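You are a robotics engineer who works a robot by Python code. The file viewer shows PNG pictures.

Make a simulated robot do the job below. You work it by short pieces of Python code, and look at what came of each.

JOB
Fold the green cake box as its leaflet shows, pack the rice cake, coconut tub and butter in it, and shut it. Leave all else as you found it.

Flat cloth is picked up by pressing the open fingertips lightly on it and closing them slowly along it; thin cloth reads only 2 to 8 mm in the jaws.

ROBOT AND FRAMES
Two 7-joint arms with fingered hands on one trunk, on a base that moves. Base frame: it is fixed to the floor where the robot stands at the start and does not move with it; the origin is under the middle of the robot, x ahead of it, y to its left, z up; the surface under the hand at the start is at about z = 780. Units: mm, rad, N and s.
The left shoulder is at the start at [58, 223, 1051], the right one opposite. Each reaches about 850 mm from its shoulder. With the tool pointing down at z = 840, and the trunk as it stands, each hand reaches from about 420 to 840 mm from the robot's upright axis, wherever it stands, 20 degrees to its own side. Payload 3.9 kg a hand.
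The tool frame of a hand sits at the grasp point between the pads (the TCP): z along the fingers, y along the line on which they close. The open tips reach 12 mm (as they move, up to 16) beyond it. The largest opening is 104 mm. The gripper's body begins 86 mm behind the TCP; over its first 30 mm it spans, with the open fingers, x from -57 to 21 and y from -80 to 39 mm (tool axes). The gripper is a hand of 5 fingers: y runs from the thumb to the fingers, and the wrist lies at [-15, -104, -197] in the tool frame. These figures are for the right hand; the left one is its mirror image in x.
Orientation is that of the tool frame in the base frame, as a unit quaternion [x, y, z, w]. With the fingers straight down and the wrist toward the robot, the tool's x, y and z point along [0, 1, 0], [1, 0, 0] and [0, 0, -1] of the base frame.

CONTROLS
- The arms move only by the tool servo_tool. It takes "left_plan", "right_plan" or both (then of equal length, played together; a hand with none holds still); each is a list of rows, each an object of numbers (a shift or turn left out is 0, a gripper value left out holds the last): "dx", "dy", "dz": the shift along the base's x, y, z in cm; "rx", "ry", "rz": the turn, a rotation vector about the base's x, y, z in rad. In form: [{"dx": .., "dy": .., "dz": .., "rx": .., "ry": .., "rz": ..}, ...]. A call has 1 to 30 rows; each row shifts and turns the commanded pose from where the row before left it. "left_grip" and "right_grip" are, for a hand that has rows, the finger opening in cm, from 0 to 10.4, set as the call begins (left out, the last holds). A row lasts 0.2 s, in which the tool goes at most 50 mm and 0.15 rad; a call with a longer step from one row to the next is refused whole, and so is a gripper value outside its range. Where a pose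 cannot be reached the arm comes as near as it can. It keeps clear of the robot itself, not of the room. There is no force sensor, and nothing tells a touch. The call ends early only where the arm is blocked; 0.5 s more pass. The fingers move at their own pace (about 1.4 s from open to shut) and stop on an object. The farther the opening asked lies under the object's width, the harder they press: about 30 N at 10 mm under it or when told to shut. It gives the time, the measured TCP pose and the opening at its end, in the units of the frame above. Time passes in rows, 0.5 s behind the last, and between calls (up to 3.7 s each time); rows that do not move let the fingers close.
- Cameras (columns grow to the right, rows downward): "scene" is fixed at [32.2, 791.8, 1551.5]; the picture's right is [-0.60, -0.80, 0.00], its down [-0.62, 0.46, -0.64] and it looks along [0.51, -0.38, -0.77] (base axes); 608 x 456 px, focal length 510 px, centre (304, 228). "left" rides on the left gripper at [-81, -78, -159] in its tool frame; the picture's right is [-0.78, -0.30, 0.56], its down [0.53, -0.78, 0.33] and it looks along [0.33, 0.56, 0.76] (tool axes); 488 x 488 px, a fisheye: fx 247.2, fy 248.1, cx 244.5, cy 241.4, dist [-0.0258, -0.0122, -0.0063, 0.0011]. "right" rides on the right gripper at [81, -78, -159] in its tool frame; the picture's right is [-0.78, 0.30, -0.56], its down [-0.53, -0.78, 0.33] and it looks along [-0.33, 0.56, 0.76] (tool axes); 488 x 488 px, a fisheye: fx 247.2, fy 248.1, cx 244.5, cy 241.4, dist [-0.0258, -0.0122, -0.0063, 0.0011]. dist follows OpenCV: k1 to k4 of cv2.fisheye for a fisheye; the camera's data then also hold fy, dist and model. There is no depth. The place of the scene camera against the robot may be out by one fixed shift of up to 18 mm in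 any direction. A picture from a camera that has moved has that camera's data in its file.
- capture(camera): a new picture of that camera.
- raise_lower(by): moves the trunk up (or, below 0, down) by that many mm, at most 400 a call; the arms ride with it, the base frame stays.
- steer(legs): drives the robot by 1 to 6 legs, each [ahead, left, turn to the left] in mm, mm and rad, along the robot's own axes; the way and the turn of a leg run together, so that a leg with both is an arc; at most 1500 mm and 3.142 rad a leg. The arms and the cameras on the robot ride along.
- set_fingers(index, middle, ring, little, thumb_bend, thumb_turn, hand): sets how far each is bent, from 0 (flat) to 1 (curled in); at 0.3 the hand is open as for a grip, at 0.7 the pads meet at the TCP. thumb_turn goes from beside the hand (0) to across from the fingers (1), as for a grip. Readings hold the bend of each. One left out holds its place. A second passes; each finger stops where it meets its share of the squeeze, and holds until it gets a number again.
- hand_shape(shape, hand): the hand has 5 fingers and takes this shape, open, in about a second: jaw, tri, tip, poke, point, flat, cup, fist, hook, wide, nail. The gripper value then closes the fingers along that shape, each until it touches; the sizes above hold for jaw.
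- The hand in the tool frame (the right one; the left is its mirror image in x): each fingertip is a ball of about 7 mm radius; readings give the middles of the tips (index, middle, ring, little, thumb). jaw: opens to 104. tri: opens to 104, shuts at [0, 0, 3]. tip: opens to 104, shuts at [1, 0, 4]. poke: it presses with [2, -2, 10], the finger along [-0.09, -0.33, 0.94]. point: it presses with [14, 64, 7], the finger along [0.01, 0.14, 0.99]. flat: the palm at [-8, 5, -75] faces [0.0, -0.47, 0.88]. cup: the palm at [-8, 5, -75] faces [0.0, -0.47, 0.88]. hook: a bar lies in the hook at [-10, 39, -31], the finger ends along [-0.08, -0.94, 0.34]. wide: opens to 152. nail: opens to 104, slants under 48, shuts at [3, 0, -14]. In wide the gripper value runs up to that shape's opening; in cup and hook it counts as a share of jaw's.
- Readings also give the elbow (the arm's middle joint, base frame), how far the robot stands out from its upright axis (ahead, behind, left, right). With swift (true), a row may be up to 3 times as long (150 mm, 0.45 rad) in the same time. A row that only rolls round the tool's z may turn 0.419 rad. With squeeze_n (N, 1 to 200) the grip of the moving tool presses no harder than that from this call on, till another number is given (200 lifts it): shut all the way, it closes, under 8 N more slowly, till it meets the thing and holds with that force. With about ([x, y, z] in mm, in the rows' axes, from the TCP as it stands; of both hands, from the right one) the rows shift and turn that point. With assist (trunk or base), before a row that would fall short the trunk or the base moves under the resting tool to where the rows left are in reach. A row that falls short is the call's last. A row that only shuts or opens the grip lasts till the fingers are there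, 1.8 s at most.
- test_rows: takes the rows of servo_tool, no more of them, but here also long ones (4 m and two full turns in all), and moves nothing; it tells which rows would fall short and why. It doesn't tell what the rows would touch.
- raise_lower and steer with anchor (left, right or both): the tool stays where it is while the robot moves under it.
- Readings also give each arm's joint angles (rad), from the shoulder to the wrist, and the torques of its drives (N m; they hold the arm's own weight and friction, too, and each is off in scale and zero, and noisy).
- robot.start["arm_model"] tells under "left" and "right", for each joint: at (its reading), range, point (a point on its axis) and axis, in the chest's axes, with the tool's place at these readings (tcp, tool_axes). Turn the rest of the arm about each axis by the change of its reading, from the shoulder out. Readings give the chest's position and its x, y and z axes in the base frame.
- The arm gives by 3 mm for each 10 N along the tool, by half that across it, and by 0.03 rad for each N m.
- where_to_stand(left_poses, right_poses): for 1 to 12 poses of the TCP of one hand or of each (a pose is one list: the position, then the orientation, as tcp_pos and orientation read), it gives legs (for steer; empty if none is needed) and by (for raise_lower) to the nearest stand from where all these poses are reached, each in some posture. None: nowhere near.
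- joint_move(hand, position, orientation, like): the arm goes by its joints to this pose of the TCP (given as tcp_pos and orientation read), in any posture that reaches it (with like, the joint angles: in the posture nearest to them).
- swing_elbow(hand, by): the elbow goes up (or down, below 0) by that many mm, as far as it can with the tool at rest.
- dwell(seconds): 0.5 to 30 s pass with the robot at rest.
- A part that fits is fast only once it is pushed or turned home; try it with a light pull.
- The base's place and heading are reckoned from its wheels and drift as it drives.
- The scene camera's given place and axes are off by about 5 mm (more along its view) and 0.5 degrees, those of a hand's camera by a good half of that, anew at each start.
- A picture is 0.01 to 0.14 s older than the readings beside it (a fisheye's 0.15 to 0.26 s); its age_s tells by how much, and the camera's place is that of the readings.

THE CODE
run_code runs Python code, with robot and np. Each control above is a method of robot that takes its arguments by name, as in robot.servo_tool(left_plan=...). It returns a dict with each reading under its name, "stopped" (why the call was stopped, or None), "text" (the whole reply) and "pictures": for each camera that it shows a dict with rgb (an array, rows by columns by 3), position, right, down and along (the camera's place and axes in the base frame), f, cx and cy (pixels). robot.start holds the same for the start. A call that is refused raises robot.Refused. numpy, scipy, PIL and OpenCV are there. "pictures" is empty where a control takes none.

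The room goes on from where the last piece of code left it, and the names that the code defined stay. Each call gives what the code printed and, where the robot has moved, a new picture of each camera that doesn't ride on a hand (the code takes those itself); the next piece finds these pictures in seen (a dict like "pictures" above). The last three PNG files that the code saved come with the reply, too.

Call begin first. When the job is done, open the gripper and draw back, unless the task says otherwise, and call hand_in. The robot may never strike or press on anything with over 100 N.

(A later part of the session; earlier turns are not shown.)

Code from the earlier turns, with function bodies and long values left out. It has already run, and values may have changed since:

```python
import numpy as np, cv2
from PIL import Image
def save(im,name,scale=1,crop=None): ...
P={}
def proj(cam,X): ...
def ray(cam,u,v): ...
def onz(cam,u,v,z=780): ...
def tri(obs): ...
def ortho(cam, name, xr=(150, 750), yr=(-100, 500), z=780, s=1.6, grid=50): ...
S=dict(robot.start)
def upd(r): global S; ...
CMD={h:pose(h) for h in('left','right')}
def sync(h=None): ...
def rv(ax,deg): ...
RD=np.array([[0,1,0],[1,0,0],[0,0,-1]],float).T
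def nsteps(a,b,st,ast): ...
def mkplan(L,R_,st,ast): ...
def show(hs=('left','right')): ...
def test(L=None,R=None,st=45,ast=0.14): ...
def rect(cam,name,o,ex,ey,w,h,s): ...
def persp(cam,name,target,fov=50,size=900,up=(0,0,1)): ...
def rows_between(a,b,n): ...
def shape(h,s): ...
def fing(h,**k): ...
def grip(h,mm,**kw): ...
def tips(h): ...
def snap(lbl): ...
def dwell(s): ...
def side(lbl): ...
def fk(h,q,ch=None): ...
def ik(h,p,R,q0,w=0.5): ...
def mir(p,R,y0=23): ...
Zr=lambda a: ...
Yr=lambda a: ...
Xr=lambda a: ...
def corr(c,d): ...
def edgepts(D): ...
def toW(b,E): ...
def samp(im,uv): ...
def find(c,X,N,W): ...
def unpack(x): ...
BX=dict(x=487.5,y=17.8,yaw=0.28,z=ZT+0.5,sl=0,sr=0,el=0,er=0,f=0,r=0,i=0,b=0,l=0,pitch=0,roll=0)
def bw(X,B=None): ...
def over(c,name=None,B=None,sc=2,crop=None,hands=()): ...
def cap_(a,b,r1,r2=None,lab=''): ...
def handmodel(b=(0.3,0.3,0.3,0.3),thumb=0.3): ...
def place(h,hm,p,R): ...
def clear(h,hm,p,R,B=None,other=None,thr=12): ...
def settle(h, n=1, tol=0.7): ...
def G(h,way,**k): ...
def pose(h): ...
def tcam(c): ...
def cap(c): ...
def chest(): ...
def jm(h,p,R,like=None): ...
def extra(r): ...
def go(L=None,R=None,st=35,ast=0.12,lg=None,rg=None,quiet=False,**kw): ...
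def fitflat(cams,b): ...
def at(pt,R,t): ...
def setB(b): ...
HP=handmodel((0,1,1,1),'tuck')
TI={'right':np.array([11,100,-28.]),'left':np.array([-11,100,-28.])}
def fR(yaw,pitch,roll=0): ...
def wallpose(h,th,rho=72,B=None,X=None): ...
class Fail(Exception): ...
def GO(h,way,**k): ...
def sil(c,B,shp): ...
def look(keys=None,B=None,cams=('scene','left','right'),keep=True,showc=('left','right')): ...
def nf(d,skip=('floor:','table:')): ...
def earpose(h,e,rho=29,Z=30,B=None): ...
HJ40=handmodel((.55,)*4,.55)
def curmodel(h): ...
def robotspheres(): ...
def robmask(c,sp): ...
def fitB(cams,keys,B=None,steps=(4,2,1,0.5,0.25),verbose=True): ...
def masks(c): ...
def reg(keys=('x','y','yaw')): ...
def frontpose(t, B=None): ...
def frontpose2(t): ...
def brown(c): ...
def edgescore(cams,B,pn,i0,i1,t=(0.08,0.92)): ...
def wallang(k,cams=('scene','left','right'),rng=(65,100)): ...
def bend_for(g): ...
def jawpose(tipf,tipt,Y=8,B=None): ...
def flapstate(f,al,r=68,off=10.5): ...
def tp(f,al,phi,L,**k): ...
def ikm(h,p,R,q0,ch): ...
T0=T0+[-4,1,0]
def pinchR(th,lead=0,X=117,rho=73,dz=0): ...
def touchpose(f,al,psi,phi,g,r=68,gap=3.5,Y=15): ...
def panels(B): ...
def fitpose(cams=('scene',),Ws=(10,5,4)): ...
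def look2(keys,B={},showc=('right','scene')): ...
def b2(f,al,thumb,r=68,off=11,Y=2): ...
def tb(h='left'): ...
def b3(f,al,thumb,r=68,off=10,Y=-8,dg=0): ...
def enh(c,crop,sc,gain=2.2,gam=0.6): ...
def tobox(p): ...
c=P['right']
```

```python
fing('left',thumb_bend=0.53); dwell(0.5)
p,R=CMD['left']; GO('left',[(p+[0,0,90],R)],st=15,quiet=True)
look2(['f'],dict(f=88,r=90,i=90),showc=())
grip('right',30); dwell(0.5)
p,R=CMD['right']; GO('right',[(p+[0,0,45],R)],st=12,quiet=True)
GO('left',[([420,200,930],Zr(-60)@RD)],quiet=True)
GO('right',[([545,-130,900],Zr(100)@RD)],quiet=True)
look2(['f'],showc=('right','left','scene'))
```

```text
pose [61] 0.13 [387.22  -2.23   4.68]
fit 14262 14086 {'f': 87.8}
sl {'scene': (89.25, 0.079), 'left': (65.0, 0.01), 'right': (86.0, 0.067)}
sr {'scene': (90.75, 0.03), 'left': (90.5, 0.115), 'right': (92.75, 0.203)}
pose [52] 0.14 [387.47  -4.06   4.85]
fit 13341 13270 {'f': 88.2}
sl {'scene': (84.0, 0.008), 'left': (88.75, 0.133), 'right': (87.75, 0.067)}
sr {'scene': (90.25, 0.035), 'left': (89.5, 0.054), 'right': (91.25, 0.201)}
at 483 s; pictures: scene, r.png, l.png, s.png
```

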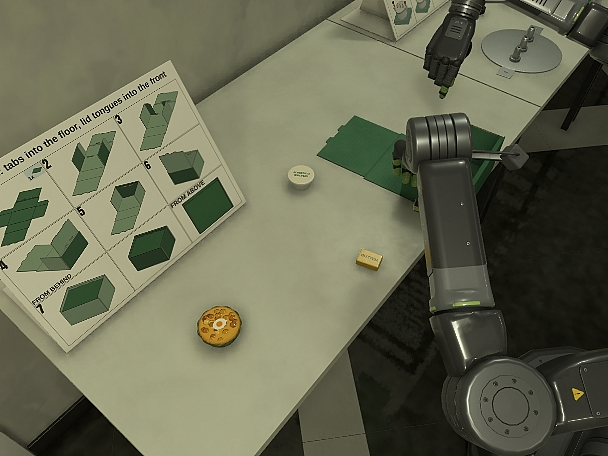

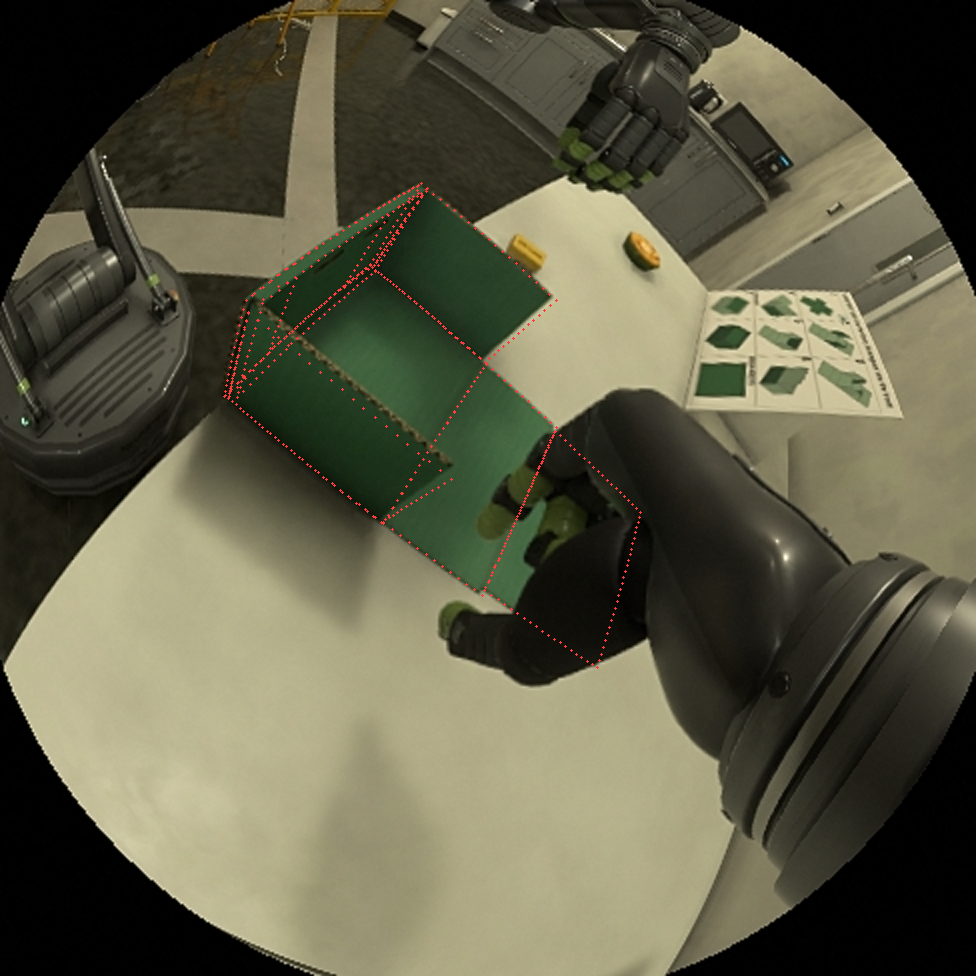

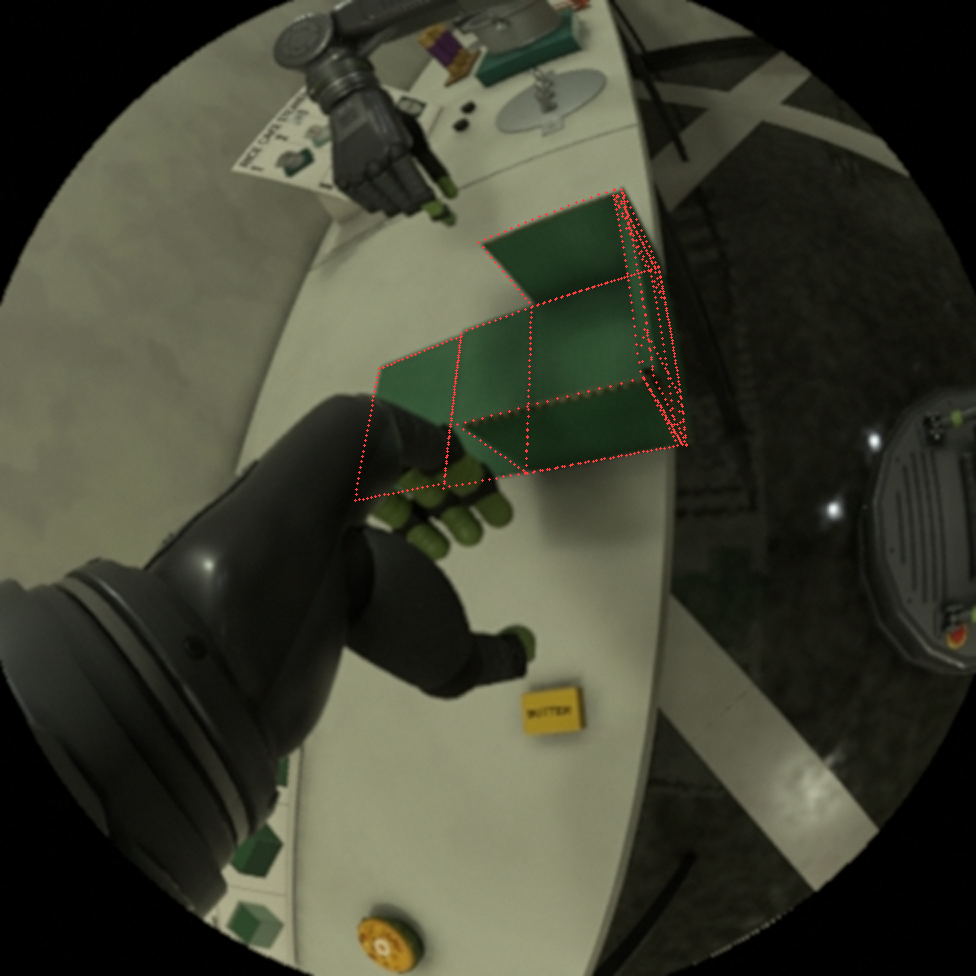

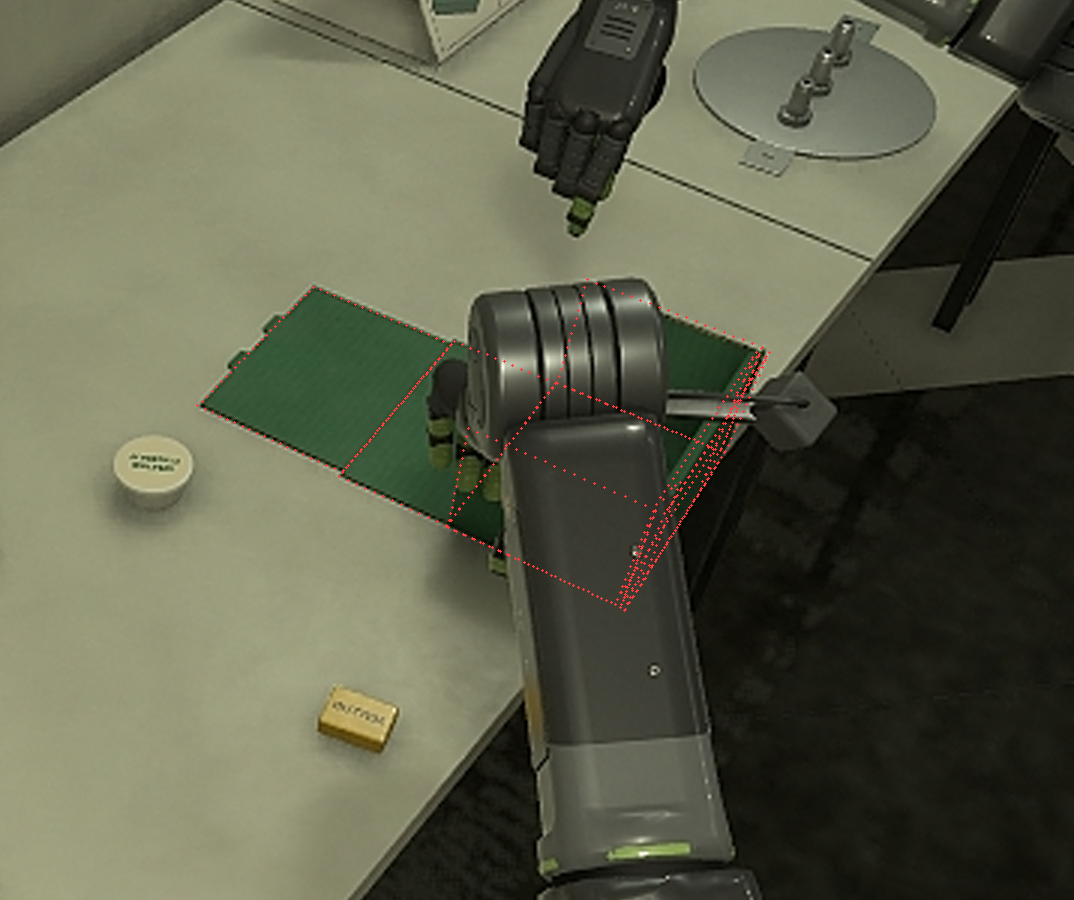

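```python
BX.update(sl=88.7,sr=90.3,f=88,r=90,i=91,el=89,er=89)
GO('right',[([480,-150,930],Zr(90)@RD)],quiet=True); GO('left',[([360,270,930],Zr(-60)@RD)],quiet=True)
r=upd(robot.steer(legs=[[60,0,0]])); sync(); show()
for c in('scene','left','right'): cap(c)
fitpose(('scene',)); a=dict(BX); fitpose(('left',)); l_=dict(BX); fitpose(('right',)); r_=dict(BX); fitpose(('left','right')); BX.update(a)
Rk=Zr(125)@RD
test(R=[([600,-60,900],Rk)])
```

```text
left [419.87 266.76 930.  ] err [0. 0. 0.] deg [0. 0. 0.] gap 42.1 q [ 1.5   1.16 -0.96  1.93  1.8  -1.34 -0.29]
right [ 536.77 -149.4   930.9 ] err [0. 0. 0.] deg [0. 0. 0.] gap 30.8 q [ 1.59  0.58 -0.92  1.2   1.77 -1.67 -0.93]
pose [47] 0.13 [387.61  -5.77   5.16]
pose [44] 0.31 [389.65  -0.98   3.39]
pose [30] 0.64 [392.82  -3.27   5.45]
pose [42, 30] 0.95 [388.78  -1.     4.22]
right hand would fall short: row 1 (row 1: the arm is stretched; short by 29.0 mm and 0.157 rad; no clear posture reaches the last pose from here; it does with the base 100.0 mm ahead and 0.0 to the left; it does with the tool turned by [0.401, -0.349, 0.0] rad about the base axes; with assist the robot looks for a place from which the rows are in reach)
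right fingertips at the last pose, as now bent (base frame): [[584.0, 100.0, 895.0], [610.0, 89.0, 946.0], [623.0, 99.0, 955.0], [632.0, 106.0, 961.0], [619.0, 70.0, 896.0]]
at 488 s; pictures: scene
```

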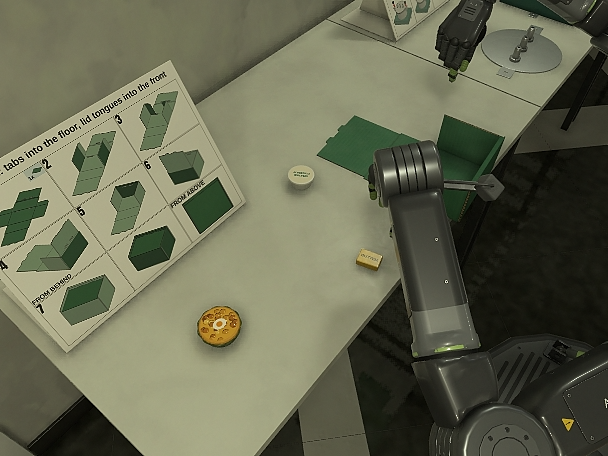

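```python
GO('right',[([590,-170,880],Zr(25)@RD)],quiet=True); GO('left',[([590,330,900],Zr(-15)@RD)],quiet=True); dwell(0.5)
for c in('scene','left','right'): cap(c)
res={}
for cams in(('scene',),('left',),('right',)):
    fitpose(cams); res[cams[0]]=dict(BX); print(cams,bw([230,0,0]))
BX.update(res['scene'])
over(P['left'],'l.png');over(P['right'],'r.png'); V1=dict(P)
```

```text
pose [29] 0.14 [388.05  -3.85   4.57]
('scene',) [617.32  14.48 780.8 ]
pose [55] 0.18 [384.77  -2.72   4.8 ]
('left',) [613.96  16.5  780.8 ]
pose [62] 0.23 [382.96  -6.25   5.19]
('right',) [612.02  14.55 780.8 ]
at 494 s; pictures: scene, l.png, r.png
```

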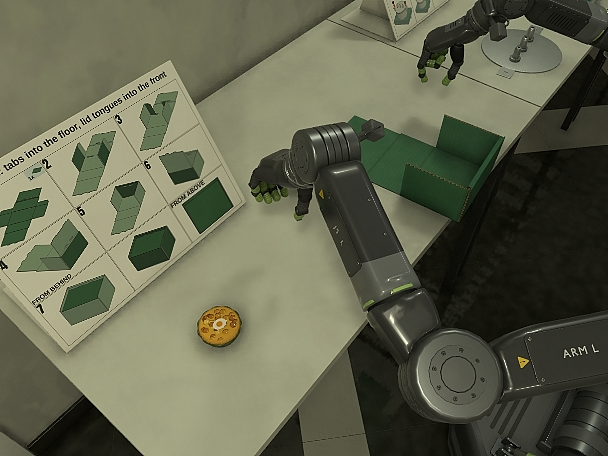

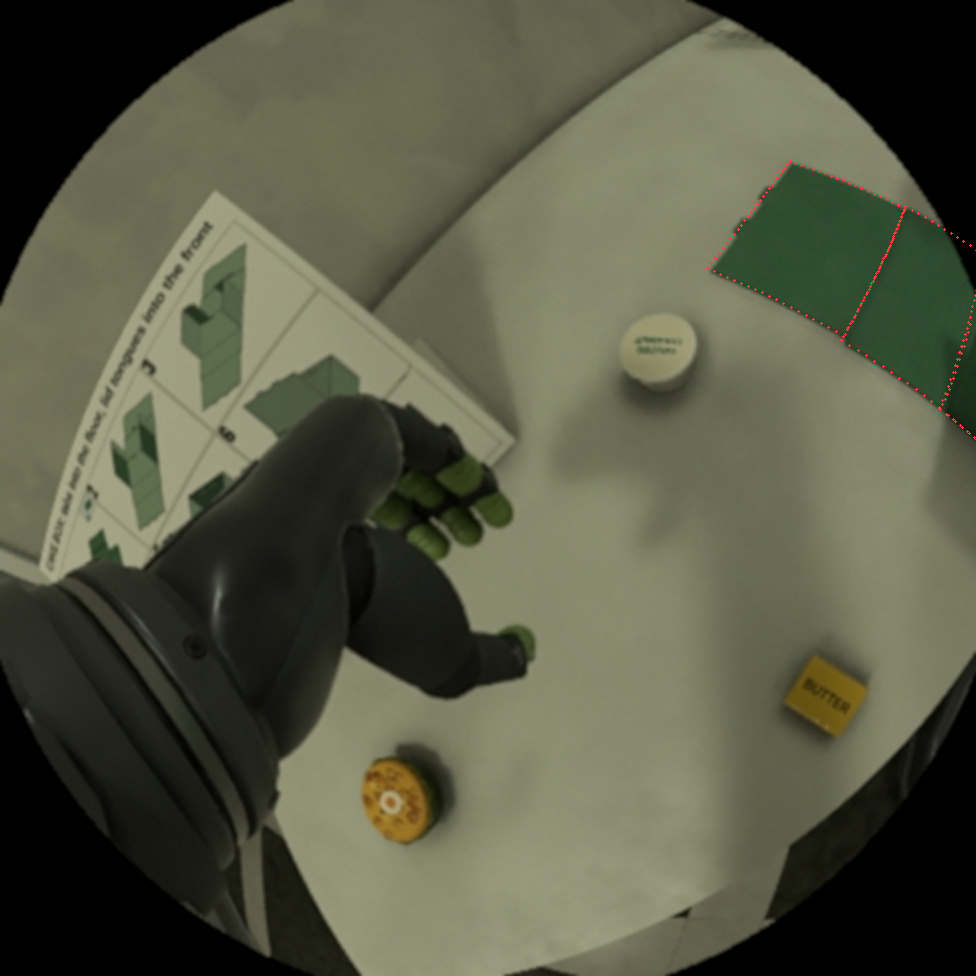

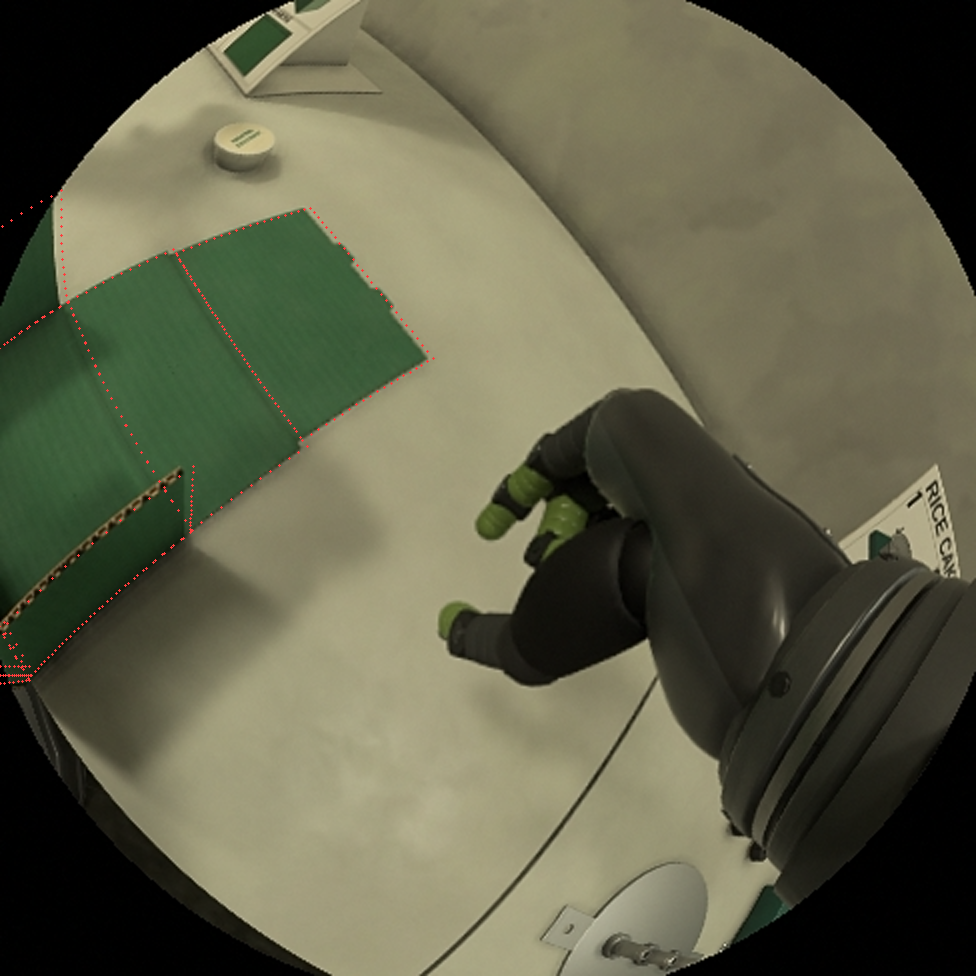

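```python
T0=T0+[4.3,-1,0]; sync(); BX.update(x=387.6,y=-4.5,yaw=4.8)
shape('left','jaw'); grip('left',36)
def frontgrip(B,tilt=0,phi=-4,Z=42):
    R=Zr(B['yaw'])@Yr(tilt+phi)@RD; q=np.array([129.3,0,0])+Yr(tilt)@np.array([2.5-129.3,-8,Z]); return bw(q,B)-R@[0,0,3.5],R
B1=dict(BX,x=430,y=8,yaw=0)
p,R=frontgrip(BX)
print(clear('left',HJ40,p,R,thr=10))
test(L=[(p+[0,0,90],R),(p,R),frontgrip(B1)]+[frontgrip(B1,t) for t in(12,24,32,38)])
```

```text
{}
every row is in reach
left fingertips at the last pose, as now bent (base frame): [[492.0, 116.0, 872.0], [488.0, 132.0, 872.0], [487.0, 149.0, 875.0], [491.0, 166.0, 885.0], [450.0, 111.0, 902.0]]
at 497 s; pictures: scene
```

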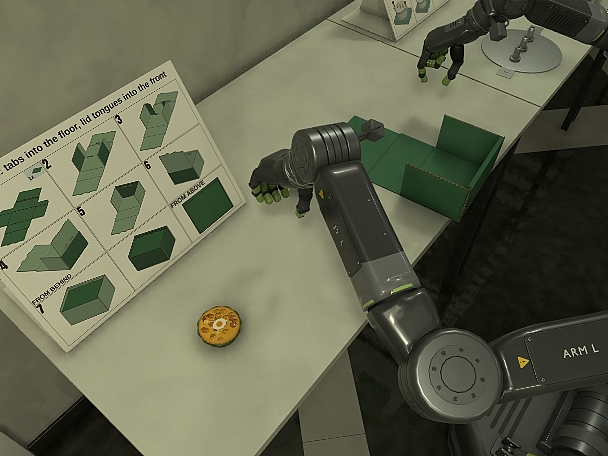

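```python
GO('right',[([560,-200,880],Zr(60)@RD)],quiet=True)
p,R=frontgrip(BX,phi=-2)
GO('left',[([480,180,930],Zr(-10)@RD),(p+[0,0,85],R)]); GO('left',[(p,R)],st=15)
grip('left',0,squeeze_n=25); dwell(0.7); print(S['left_finger_gap'],tb()[[0,1,2,4]])
p1,R1=frontgrip(B1,phi=-2)
GO('left',[(p+[0,0,2],R),(p1+[0,0,2],R1),(p1,R1)],st=8,ast=0.04)
BX.update(B1); look2(['f'],showc=('right','scene'))
```

```text
left [390.41 -15.07 905.5 ] err [-0.23 -2.79 -5.8 ] deg [-0.35 -0.27  0.24] gap 35.5 q [ 1.98  0.2  -1.55  2.05  1.15 -1.76  1.89]
left [391.78 -12.42 820.9 ] err [ 1.14 -0.15 -5.4 ] deg [-0.35 -0.27  0.24] gap 35.5 q [ 1.85  0.19 -1.73  2.07  0.95 -1.67  1.98]
0.6 [[ 10.44 -14.76  35.98]
 [  8.94   4.24  38.14]
 [  6.78  21.94  39.68]
 [ -7.86 -10.06  37.37]]
left [435.1    1.05 819.8 ] err [ 2.72  1.05 -6.5 ] deg [ 0.1  -0.54  0.05] gap 0.2 q [ 1.84  0.28 -1.74  2.    0.91 -1.53  1.78]
pose [61] 0.16 [427.97   6.81   9.19]
fit 9386 9284 {'f': 89.5}
sl {'scene': (89.25, 0.036), 'left': (85.25, 0.005), 'right': (87.5, 0.04)}
sr {'scene': (90.75, 0.063), 'left': (90.0, 0.152), 'right': (91.5, 0.175)}
at 508 s; pictures: scene, r.png, s.png
```

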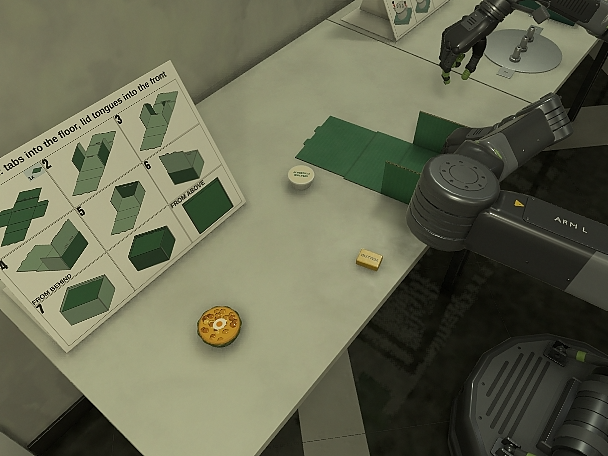

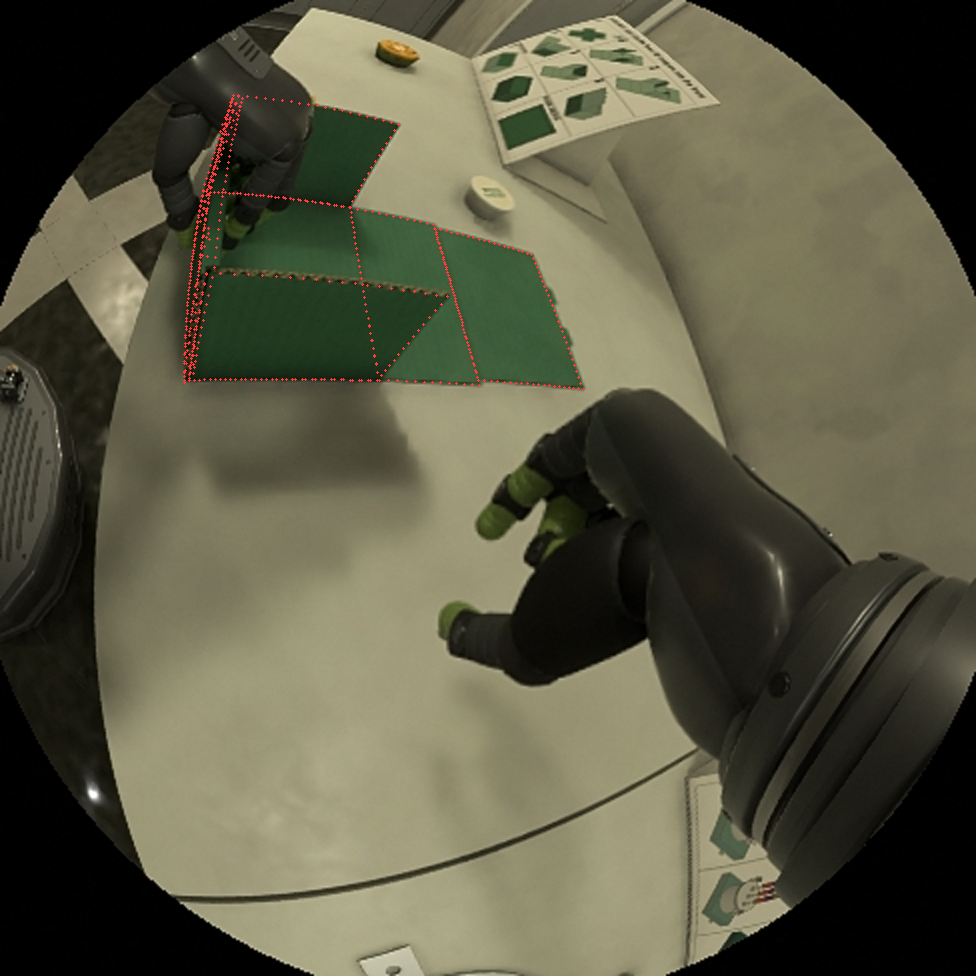

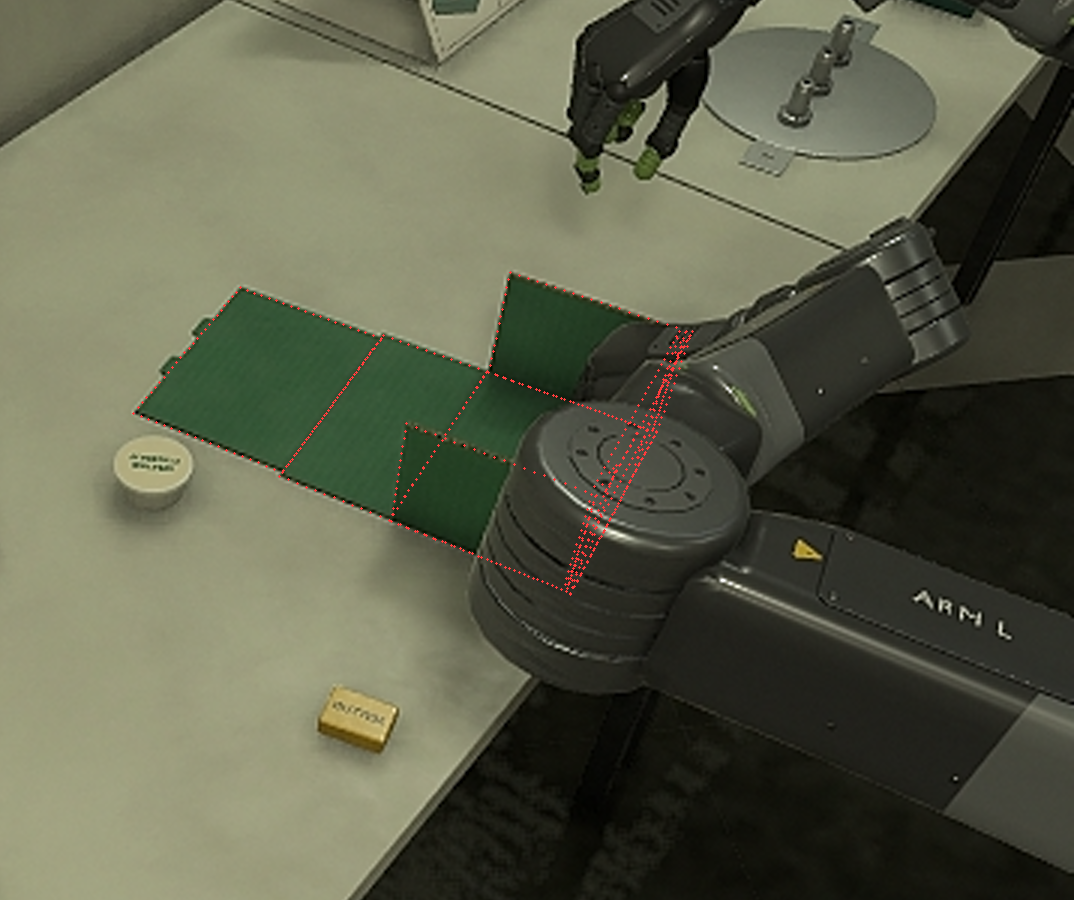

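```python
sync('left'); p,R=CMD['left']
GO('left',[(p+[0,4,1],Zr(-10)@R)],st=4,ast=0.03)
for c in('scene',): cap(c)
fitpose(); print(tb()[[0,1,2,4]],S['left_finger_gap'])
```

```text
left [434.02   4.2  822.3 ] err [-1.07 -0.85  1.5 ] deg [0.13 0.33 0.01] gap 0.0 q [ 1.87  0.35 -1.75  2.04  0.91 -1.4   1.63]
pose [59] 0.43 [429.65  11.38  -0.09]
[[ 10.21 -14.36  37.15]
 [ 12.55   2.89  38.47]
 [ 11.89  19.64  41.49]
 [ -8.43  -6.35  37.8 ]] 0.0
at 510 s; pictures: scene
```

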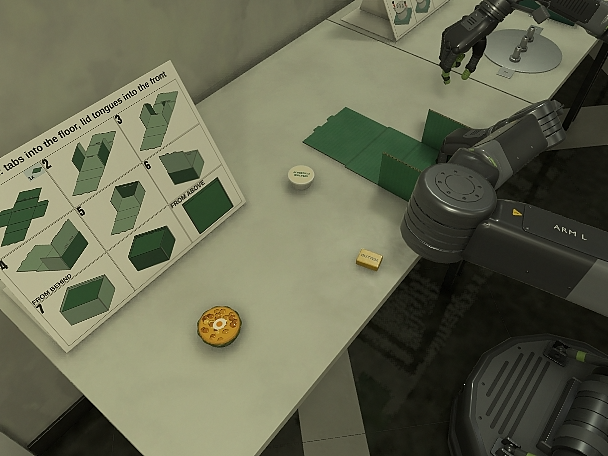

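```python
pg,Rg=CMD['left']; axp=bw([129.3,0,0]); 
def tilted(t,lead=0):
    Rt=Zr(BX['yaw'])@Yr(t)@Zr(-BX['yaw']); Rl=Zr(BX['yaw'])@Yr(t+lead)@Zr(-BX['yaw']); return axp+Rt@(pg-axp),Rl@Rg
test(L=[tilted(t,4) for t in(10,20,30,38)])
GO('left',[tilted(t,l) for t,l in((4,2),(10,4),(18,4))],st=6,ast=0.04)
cap('right');cap('scene');save(P['right'],'r.png',2); print(np.array(S['left_joint torques']),S['left_fingertips'])
```

```text
every row is in reach
left fingertips at the last pose, as now bent (base frame): [[471.0, 113.0, 882.0], [469.0, 130.0, 882.0], [467.0, 147.0, 884.0], [472.0, 163.0, 893.0], [457.0, 118.0, 895.0]]
left [449.74   4.02 858.5 ] err [-3.78 -1.01  1.39] deg [-0.14  0.27  0.27] gap 0.0 q [ 1.9   0.33 -1.61  1.68  1.44 -1.39  1.23]
[15.11  0.12  7.91  0.7  -0.27  0.17  0.03] [[-6.4, 6.1, 4.4], [10.1, 6.4, 3.5], [27.7, 2.8, 0.2], [41.9, 1.8, -11.9], [0.0, -12.6, 3.4]]
at 513 s; pictures: scene, r.png
```

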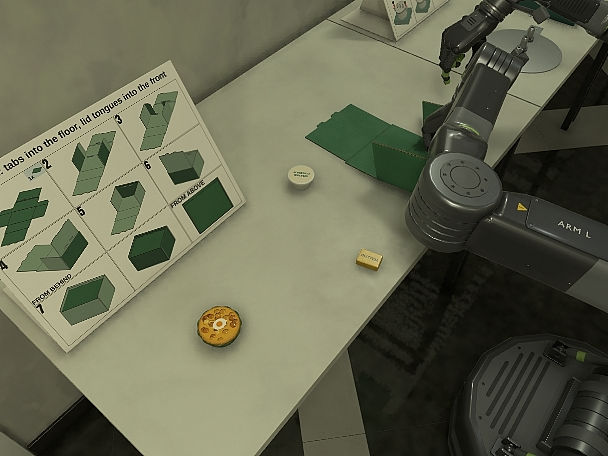

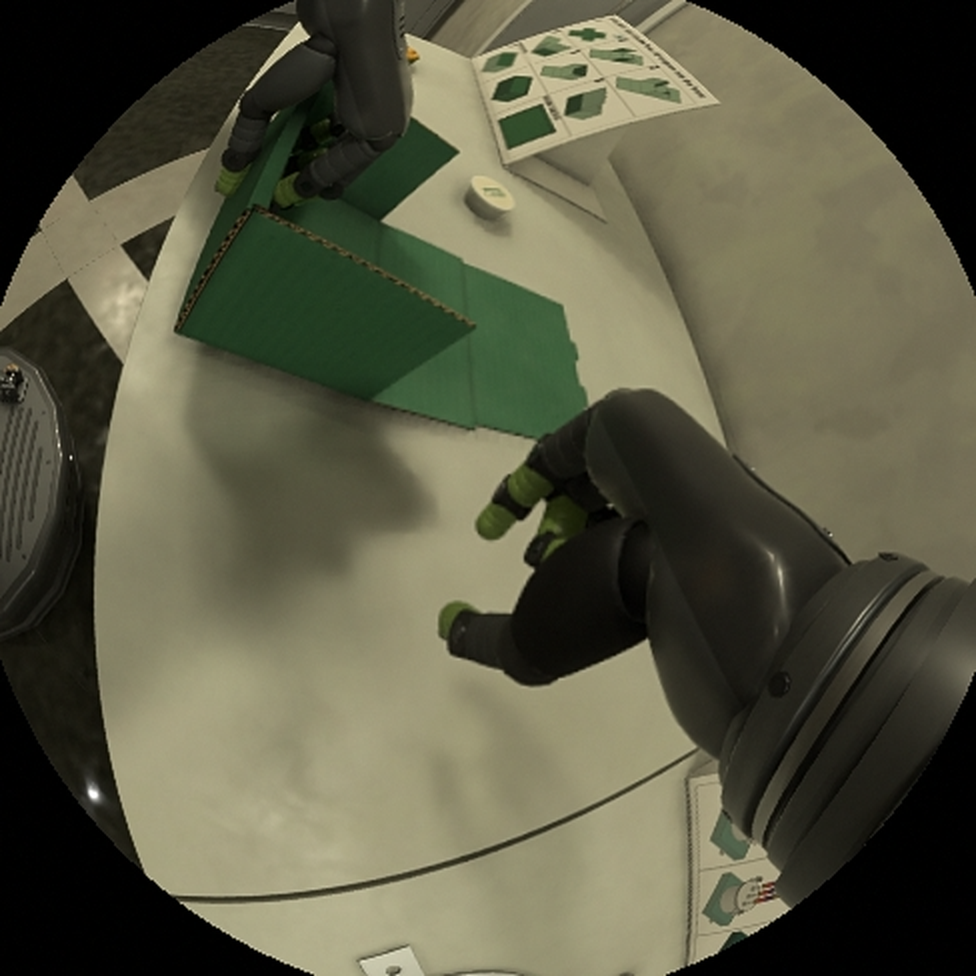

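```python
cap('left'); cs=[P[c] for c in('scene','left','right')]
Bt=dict(BX,x=438,z=780.8+38,pitch=11,b=6,l=4,yaw=-3)
for k in range(2): Bt=fitB(cs,['x','y','z','yaw','pitch','b','l','roll'],Bt)
over(P['right'],'r.png',Bt); print(panels(Bt)['b']['P'],panels(Bt)['l']['P'][1:3])
```

```text
fit 17381 11677 {'x': 435.5, 'y': 13.4, 'z': 815.5, 'yaw': -3.3, 'pitch': 11.4, 'b': 6.0, 'l': 4.0, 'roll': -0.9}
fit 11616 11616 {'x': 435.5, 'y': 13.4, 'z': 815.5, 'yaw': -3.3, 'pitch': 11.4, 'b': 6.0, 'l': 4.0, 'roll': -0.9}
[[557.36 -79.78 791.32]
 [640.35 -84.43 783.46]
 [649.72  87.29 780.81]
 [566.72  91.94 788.67]] [[760.77 -86.74 780.45]
 [769.67  76.4  777.93]]
at 513 s; pictures: r.png
```

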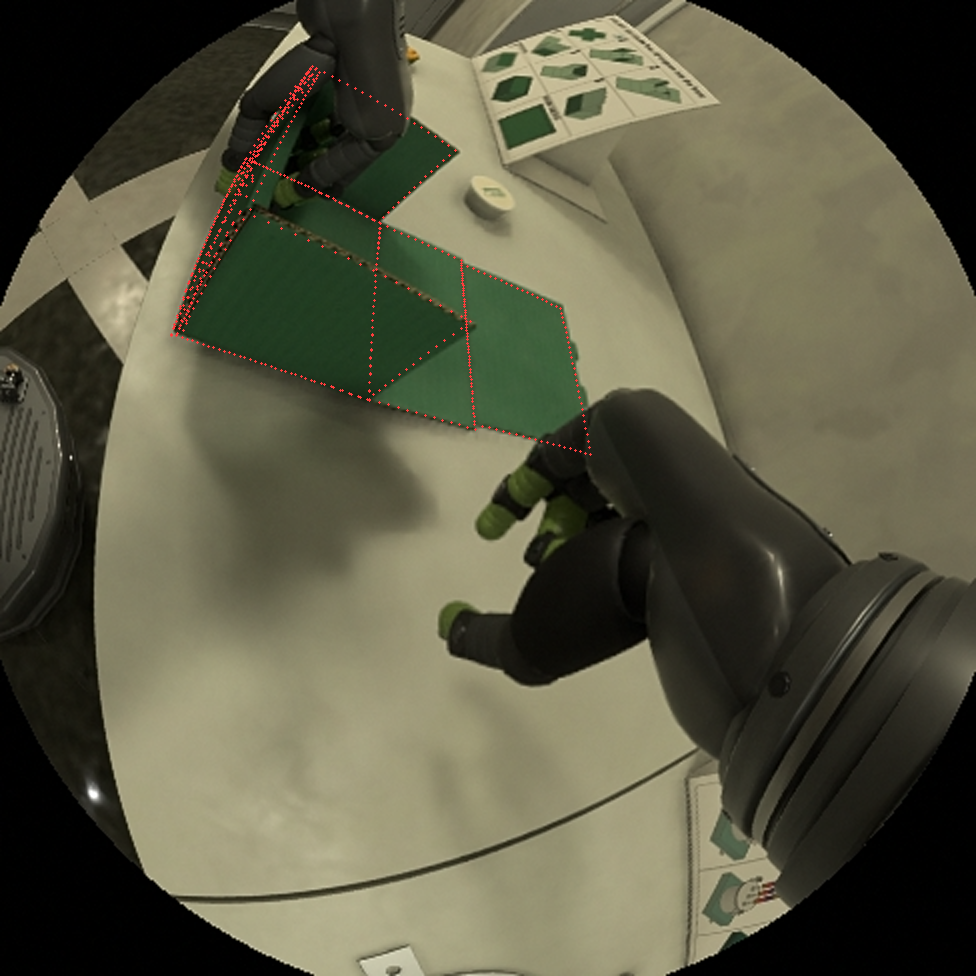

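```python
shape('right','point'); dwell(1.5); fing('right',index=0); dwell(0.5)
GO('left',[tilted(8,0),(pg+[0,0,45],Yr(-3)@Rg),(pg+[0,0,85],Yr(-6)@Rg)],st=8,ast=0.05)
cs=[cap(c) for c in('scene','left','right')]
Bt=dict(BX,x=431,z=780.8+85,pitch=0,b=-1,l=0,yaw=-4)
for k in range(2): Bt=fitB(cs,['x','y','z','yaw','pitch','b','l','roll'],Bt)
over(P['right'],'r.png',Bt); print(panels(Bt)['l']['P'])
```

```text
left [431.5   4.  907. ] err [-3.6  -1.05  1.2 ] deg [-0.11  0.57  0.26] gap 0.5 q [ 2.01  0.36 -1.65  2.09  0.99 -1.49  1.62]
fit 33768 10938 {'x': 429.5, 'y': 12.9, 'z': 867.0, 'yaw': 0.0, 'pitch': -1.6, 'b': 3.0, 'l': -1.5, 'roll': 1.7}
fit 11137 11137 {'x': 429.5, 'y': 12.9, 'z': 867.0, 'yaw': 0.0, 'pitch': -1.6, 'b': 3.0, 'l': -1.5, 'roll': 1.7}
[[642.05 -68.92 874.93]
 [762.27 -69.01 881.44]
 [762.14  94.32 886.29]
 [641.91  94.41 879.78]]
at 521 s; pictures: scene, r.png
```

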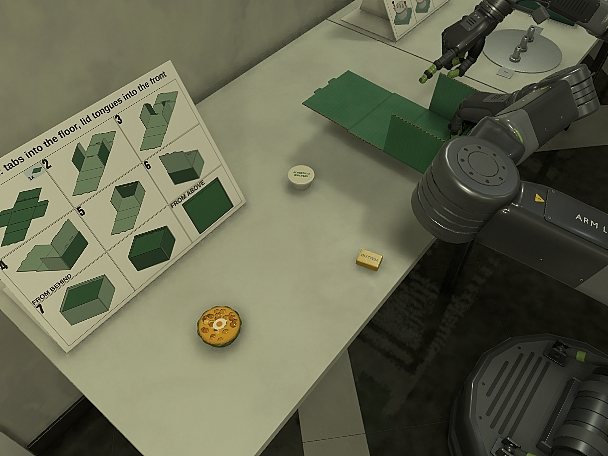

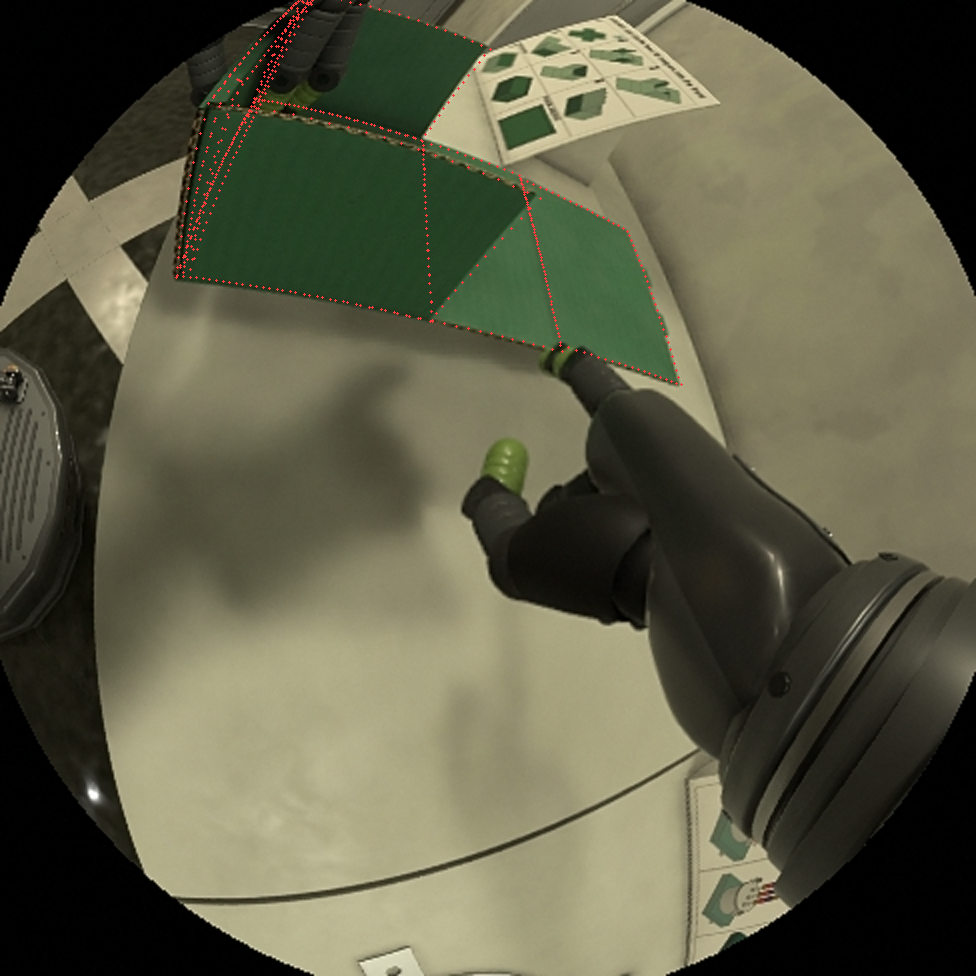

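```python
BX.update(x=429.5,y=12.5,yaw=0,b=0,l=0)
def backpose(b,rho=118,B=None):
    a=np.radians(b); off=10
    pt=[129.3+rho*np.cos(a)+off*np.sin(a),np.interp(b,[25,60,90],[-52,-48,-45]),rho*np.sin(a)-off*np.cos(a)]
    R=Zr((B or BX)['yaw'])@fR(np.interp(b,[25,50,75,90],[68,82,100,108]),np.interp(b,[25,40,90],[19,12,15]))
    return at(bw(pt,B),R,TI['right'])
RHl=Zr(-80)@RD; pHl=bw([58,5,10]); othL=place('left',HJ40,pHl,RHl)
print(nf(clear('left',HJ40,pHl,RHl,B=dict(BX,b=90),thr=16)))
for b in(25,35,45,60,75,90,95): print(b,clear('right',HP,*backpose(b),B=dict(BX,b=b),other=othL,thr=14))
p,R=backpose(25)
test(R=[(p+[-25,-70,25],R),(p,R)]+[backpose(b) for b in(40,60,75,92)])
```

```text
{'b:little': 8, 'l:little': 8, 'l:palm': 9, 'b:palm': 11, 'floor:middle': 13, 'floor:index': 13, 'b:little_tip': 13, 'table:middle': 15, 'table:index': 15}
25 {'l:index': -9, 'l:index_tip': -8, 'table:thumb': 13, 'table:thumb_tip': 14}
35 {'l:index': -8, 'l:index_tip': -7}
45 {'l:index': -9, 'l:index_tip': -5}
60 {'l:index': -6, 'l:index_tip': -2}
75 {'l:index_tip': 2, 'l:index': 2}
90 {'l:index_tip': 2, 'l:index': 6}
95 {'l:index_tip': 2, 'l:index': 7, 'sr:thumb_tip': 12}
right hand would fall short: row 4, 5, 6 (row 4: the arm is stretched; short by 6.0 mm and 0.035 rad; the last pose is in reach with the trunk moved by -150.0 mm; with assist the robot looks for a place from which the rows are in reach)
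right fingertips at the last pose, as now bent (base frame): [[557.0, 101.0, 897.0], [632.0, 20.0, 895.0], [647.0, 25.0, 899.0], [658.0, 30.0, 903.0], [584.0, 44.0, 878.0]]
at 521 s; pictures: scene
```

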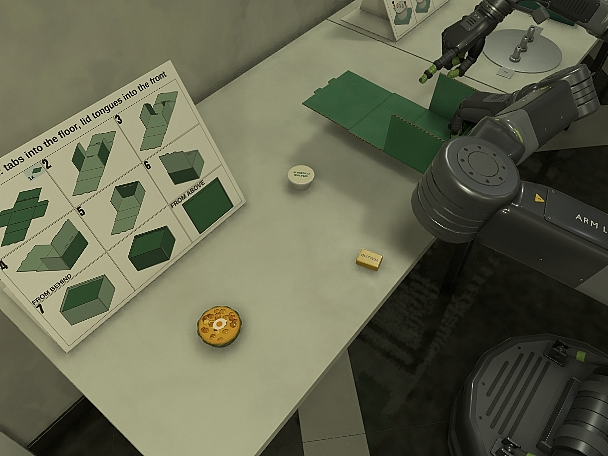

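```python
GO('right',[([560,-290,850],fR(55,25))],quiet=True)
p,R=CMD['left']; GO('left',[(p,Zr(-16)@R)],ast=0.04)
pg,Rg=pg,Zr(-16)@Rg
cs=[cap(c) for c in('scene','left','right')]
Bt=dict(Bt,yaw=-16)
for k in range(2): Bt=fitB(cs,['x','y','z','yaw','pitch','b','l','roll'],Bt)
over(P['right'],'r.png',Bt); print(panels(Bt)['l']['P'])
BX.update(x=Bt['x'],y=Bt['y'],yaw=Bt['yaw'])
p,R=backpose(25)
test(R=[(p+Zr(BX['yaw'])@[-25,-70,25],R),(p,R)]+[backpose(b) for b in(40,60,75,92)])
```

```text
left [433.73   4.69 908.6 ] err [-1.37 -0.36  2.8 ] deg [ 0.04  0.52 -0.25] gap 0.0 q [ 1.99  0.47 -1.65  2.11  1.   -1.24  1.32]
fit 12508 9071 {'x': 431.5, 'y': 15.9, 'z': 869.0, 'yaw': -16.6, 'pitch': -1.6, 'b': 3.0, 'l': -1.5, 'roll': 1.7}
fit 9085 9085 {'x': 431.5, 'y': 15.9, 'z': 869.0, 'yaw': -16.6, 'pitch': -1.6, 'b': 3.0, 'l': -1.5, 'roll': 1.7}
[[ 611.82 -123.23  876.93]
 [ 727.01 -157.67  883.44]
 [ 773.54   -1.11  888.29]
 [ 658.35   33.33  881.78]]
every row is in reach
right fingertips at the last pose, as now bent (base frame): [[548.0, 64.0, 897.0], [597.0, -34.0, 895.0], [613.0, -35.0, 899.0], [625.0, -33.0, 903.0], [558.0, 2.0, 878.0]]
at 524 s; pictures: scene, r.png
```

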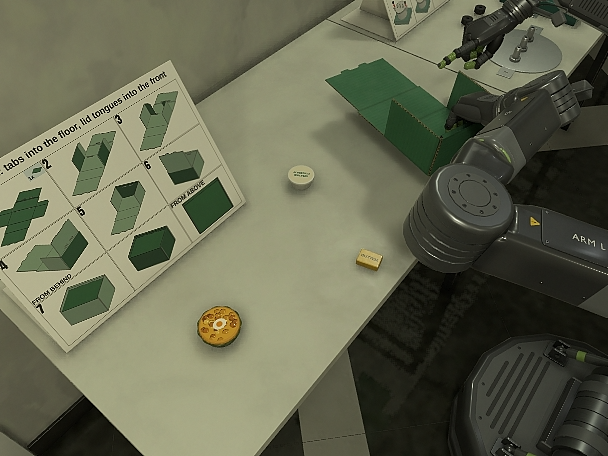

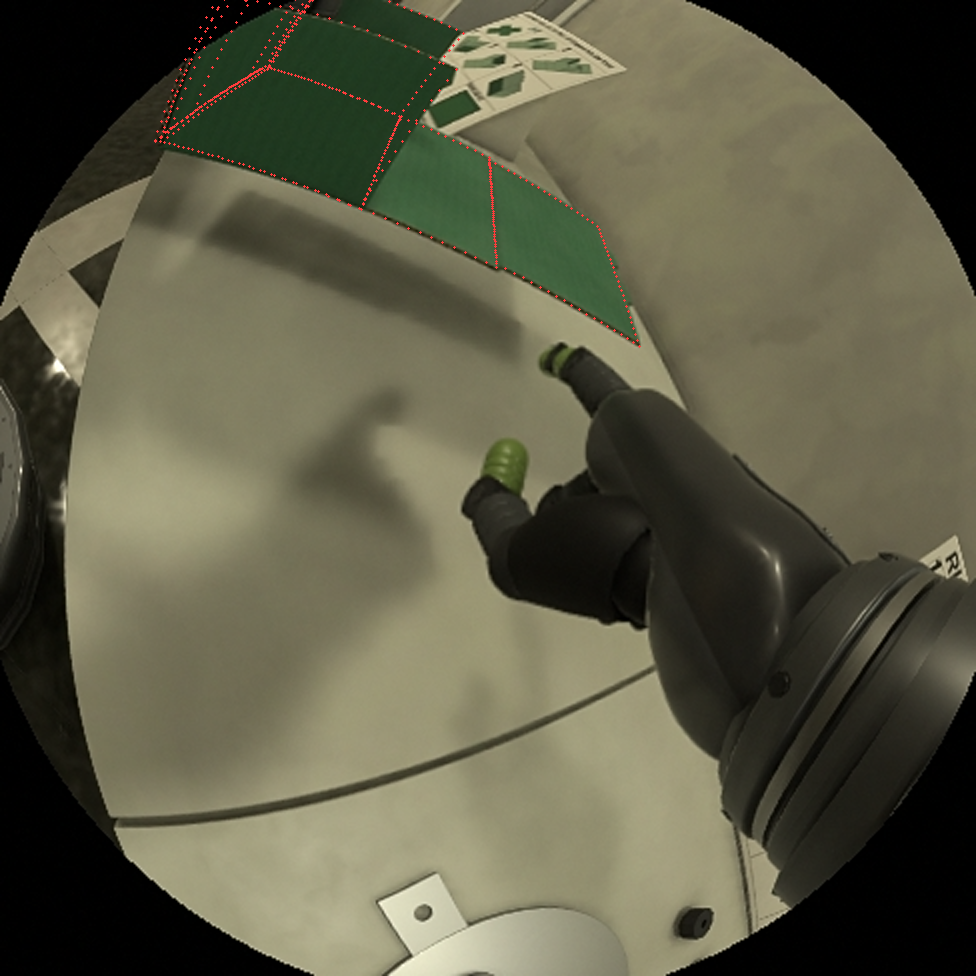

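```python
p,R=backpose(23)
print(clear('right',HP,p,R,B=Bt,thr=25))
GO('right',[(p+Zr(BX['yaw'])@[-25,-70,15],R),(p,R)],st=20)
o_=bw([0,0,0]); Rt=Zr(BX['yaw'])@Yr(-7)@Zr(-BX['yaw'])
pf=o_+Rt@(pg-o_)
GO('left',[(pf+[0,0,25],Rt@Rg),(pf+[0,0,0],Rt@Rg)],st=7,ast=0.04)
cs=[cap(c) for c in('scene','left','right')]
Bt=dict(Bt,z=782,pitch=-8,b=8,l=2,roll=0)
for k in range(2): Bt=fitB(cs,['x','y','z','yaw','pitch','b','l','roll'],Bt)
over(P['right'],'r.png',Bt); print(panels(Bt)['floor']['P'],np.array(S['left_joint torques']))
```

```text
{'table:thumb': 9, 'table:thumb_tip': 10, 'table:middle': 14, 'table:middle_tip': 14, 'table:ring_tip': 17, 'table:ring': 17}
right [ 601.35 -180.69  767.  ] err [ 0.67 -0.25  0.66] deg [ 0.01  0.01 -0.12] gap 50.5 q [ 1.15  0.75 -0.89  1.35  1.55 -0.91 -0.6 ]
left [428.86   4.56 823.9 ] err [-1.52 -1.9   2.6 ] deg [-0.07  0.5  -0.02] gap 0.0 q [ 1.84  0.46 -1.78  2.15  0.72 -1.21  1.45]
fit 56145 12681 {'x': 430.8, 'y': 13.9, 'z': 792.0, 'yaw': -19.8, 'pitch': -9.6, 'b': 12.0, 'l': -2.0, 'roll': -1.2}
fit 12603 12603 {'x': 430.8, 'y': 13.9, 'z': 792.0, 'yaw': -19.8, 'pitch': -9.6, 'b': 12.0, 'l': -2.0, 'roll': -1.2}
[[ 401.17  -67.39  793.79]
 [ 521.12 -110.57  815.35]
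 [ 580.28   51.96  811.78]
 [ 460.33   95.14  790.21]] [12.26  0.1   7.4   0.77 -0.62  0.18 -0.16]
at 530 s; pictures: scene, r.png
```

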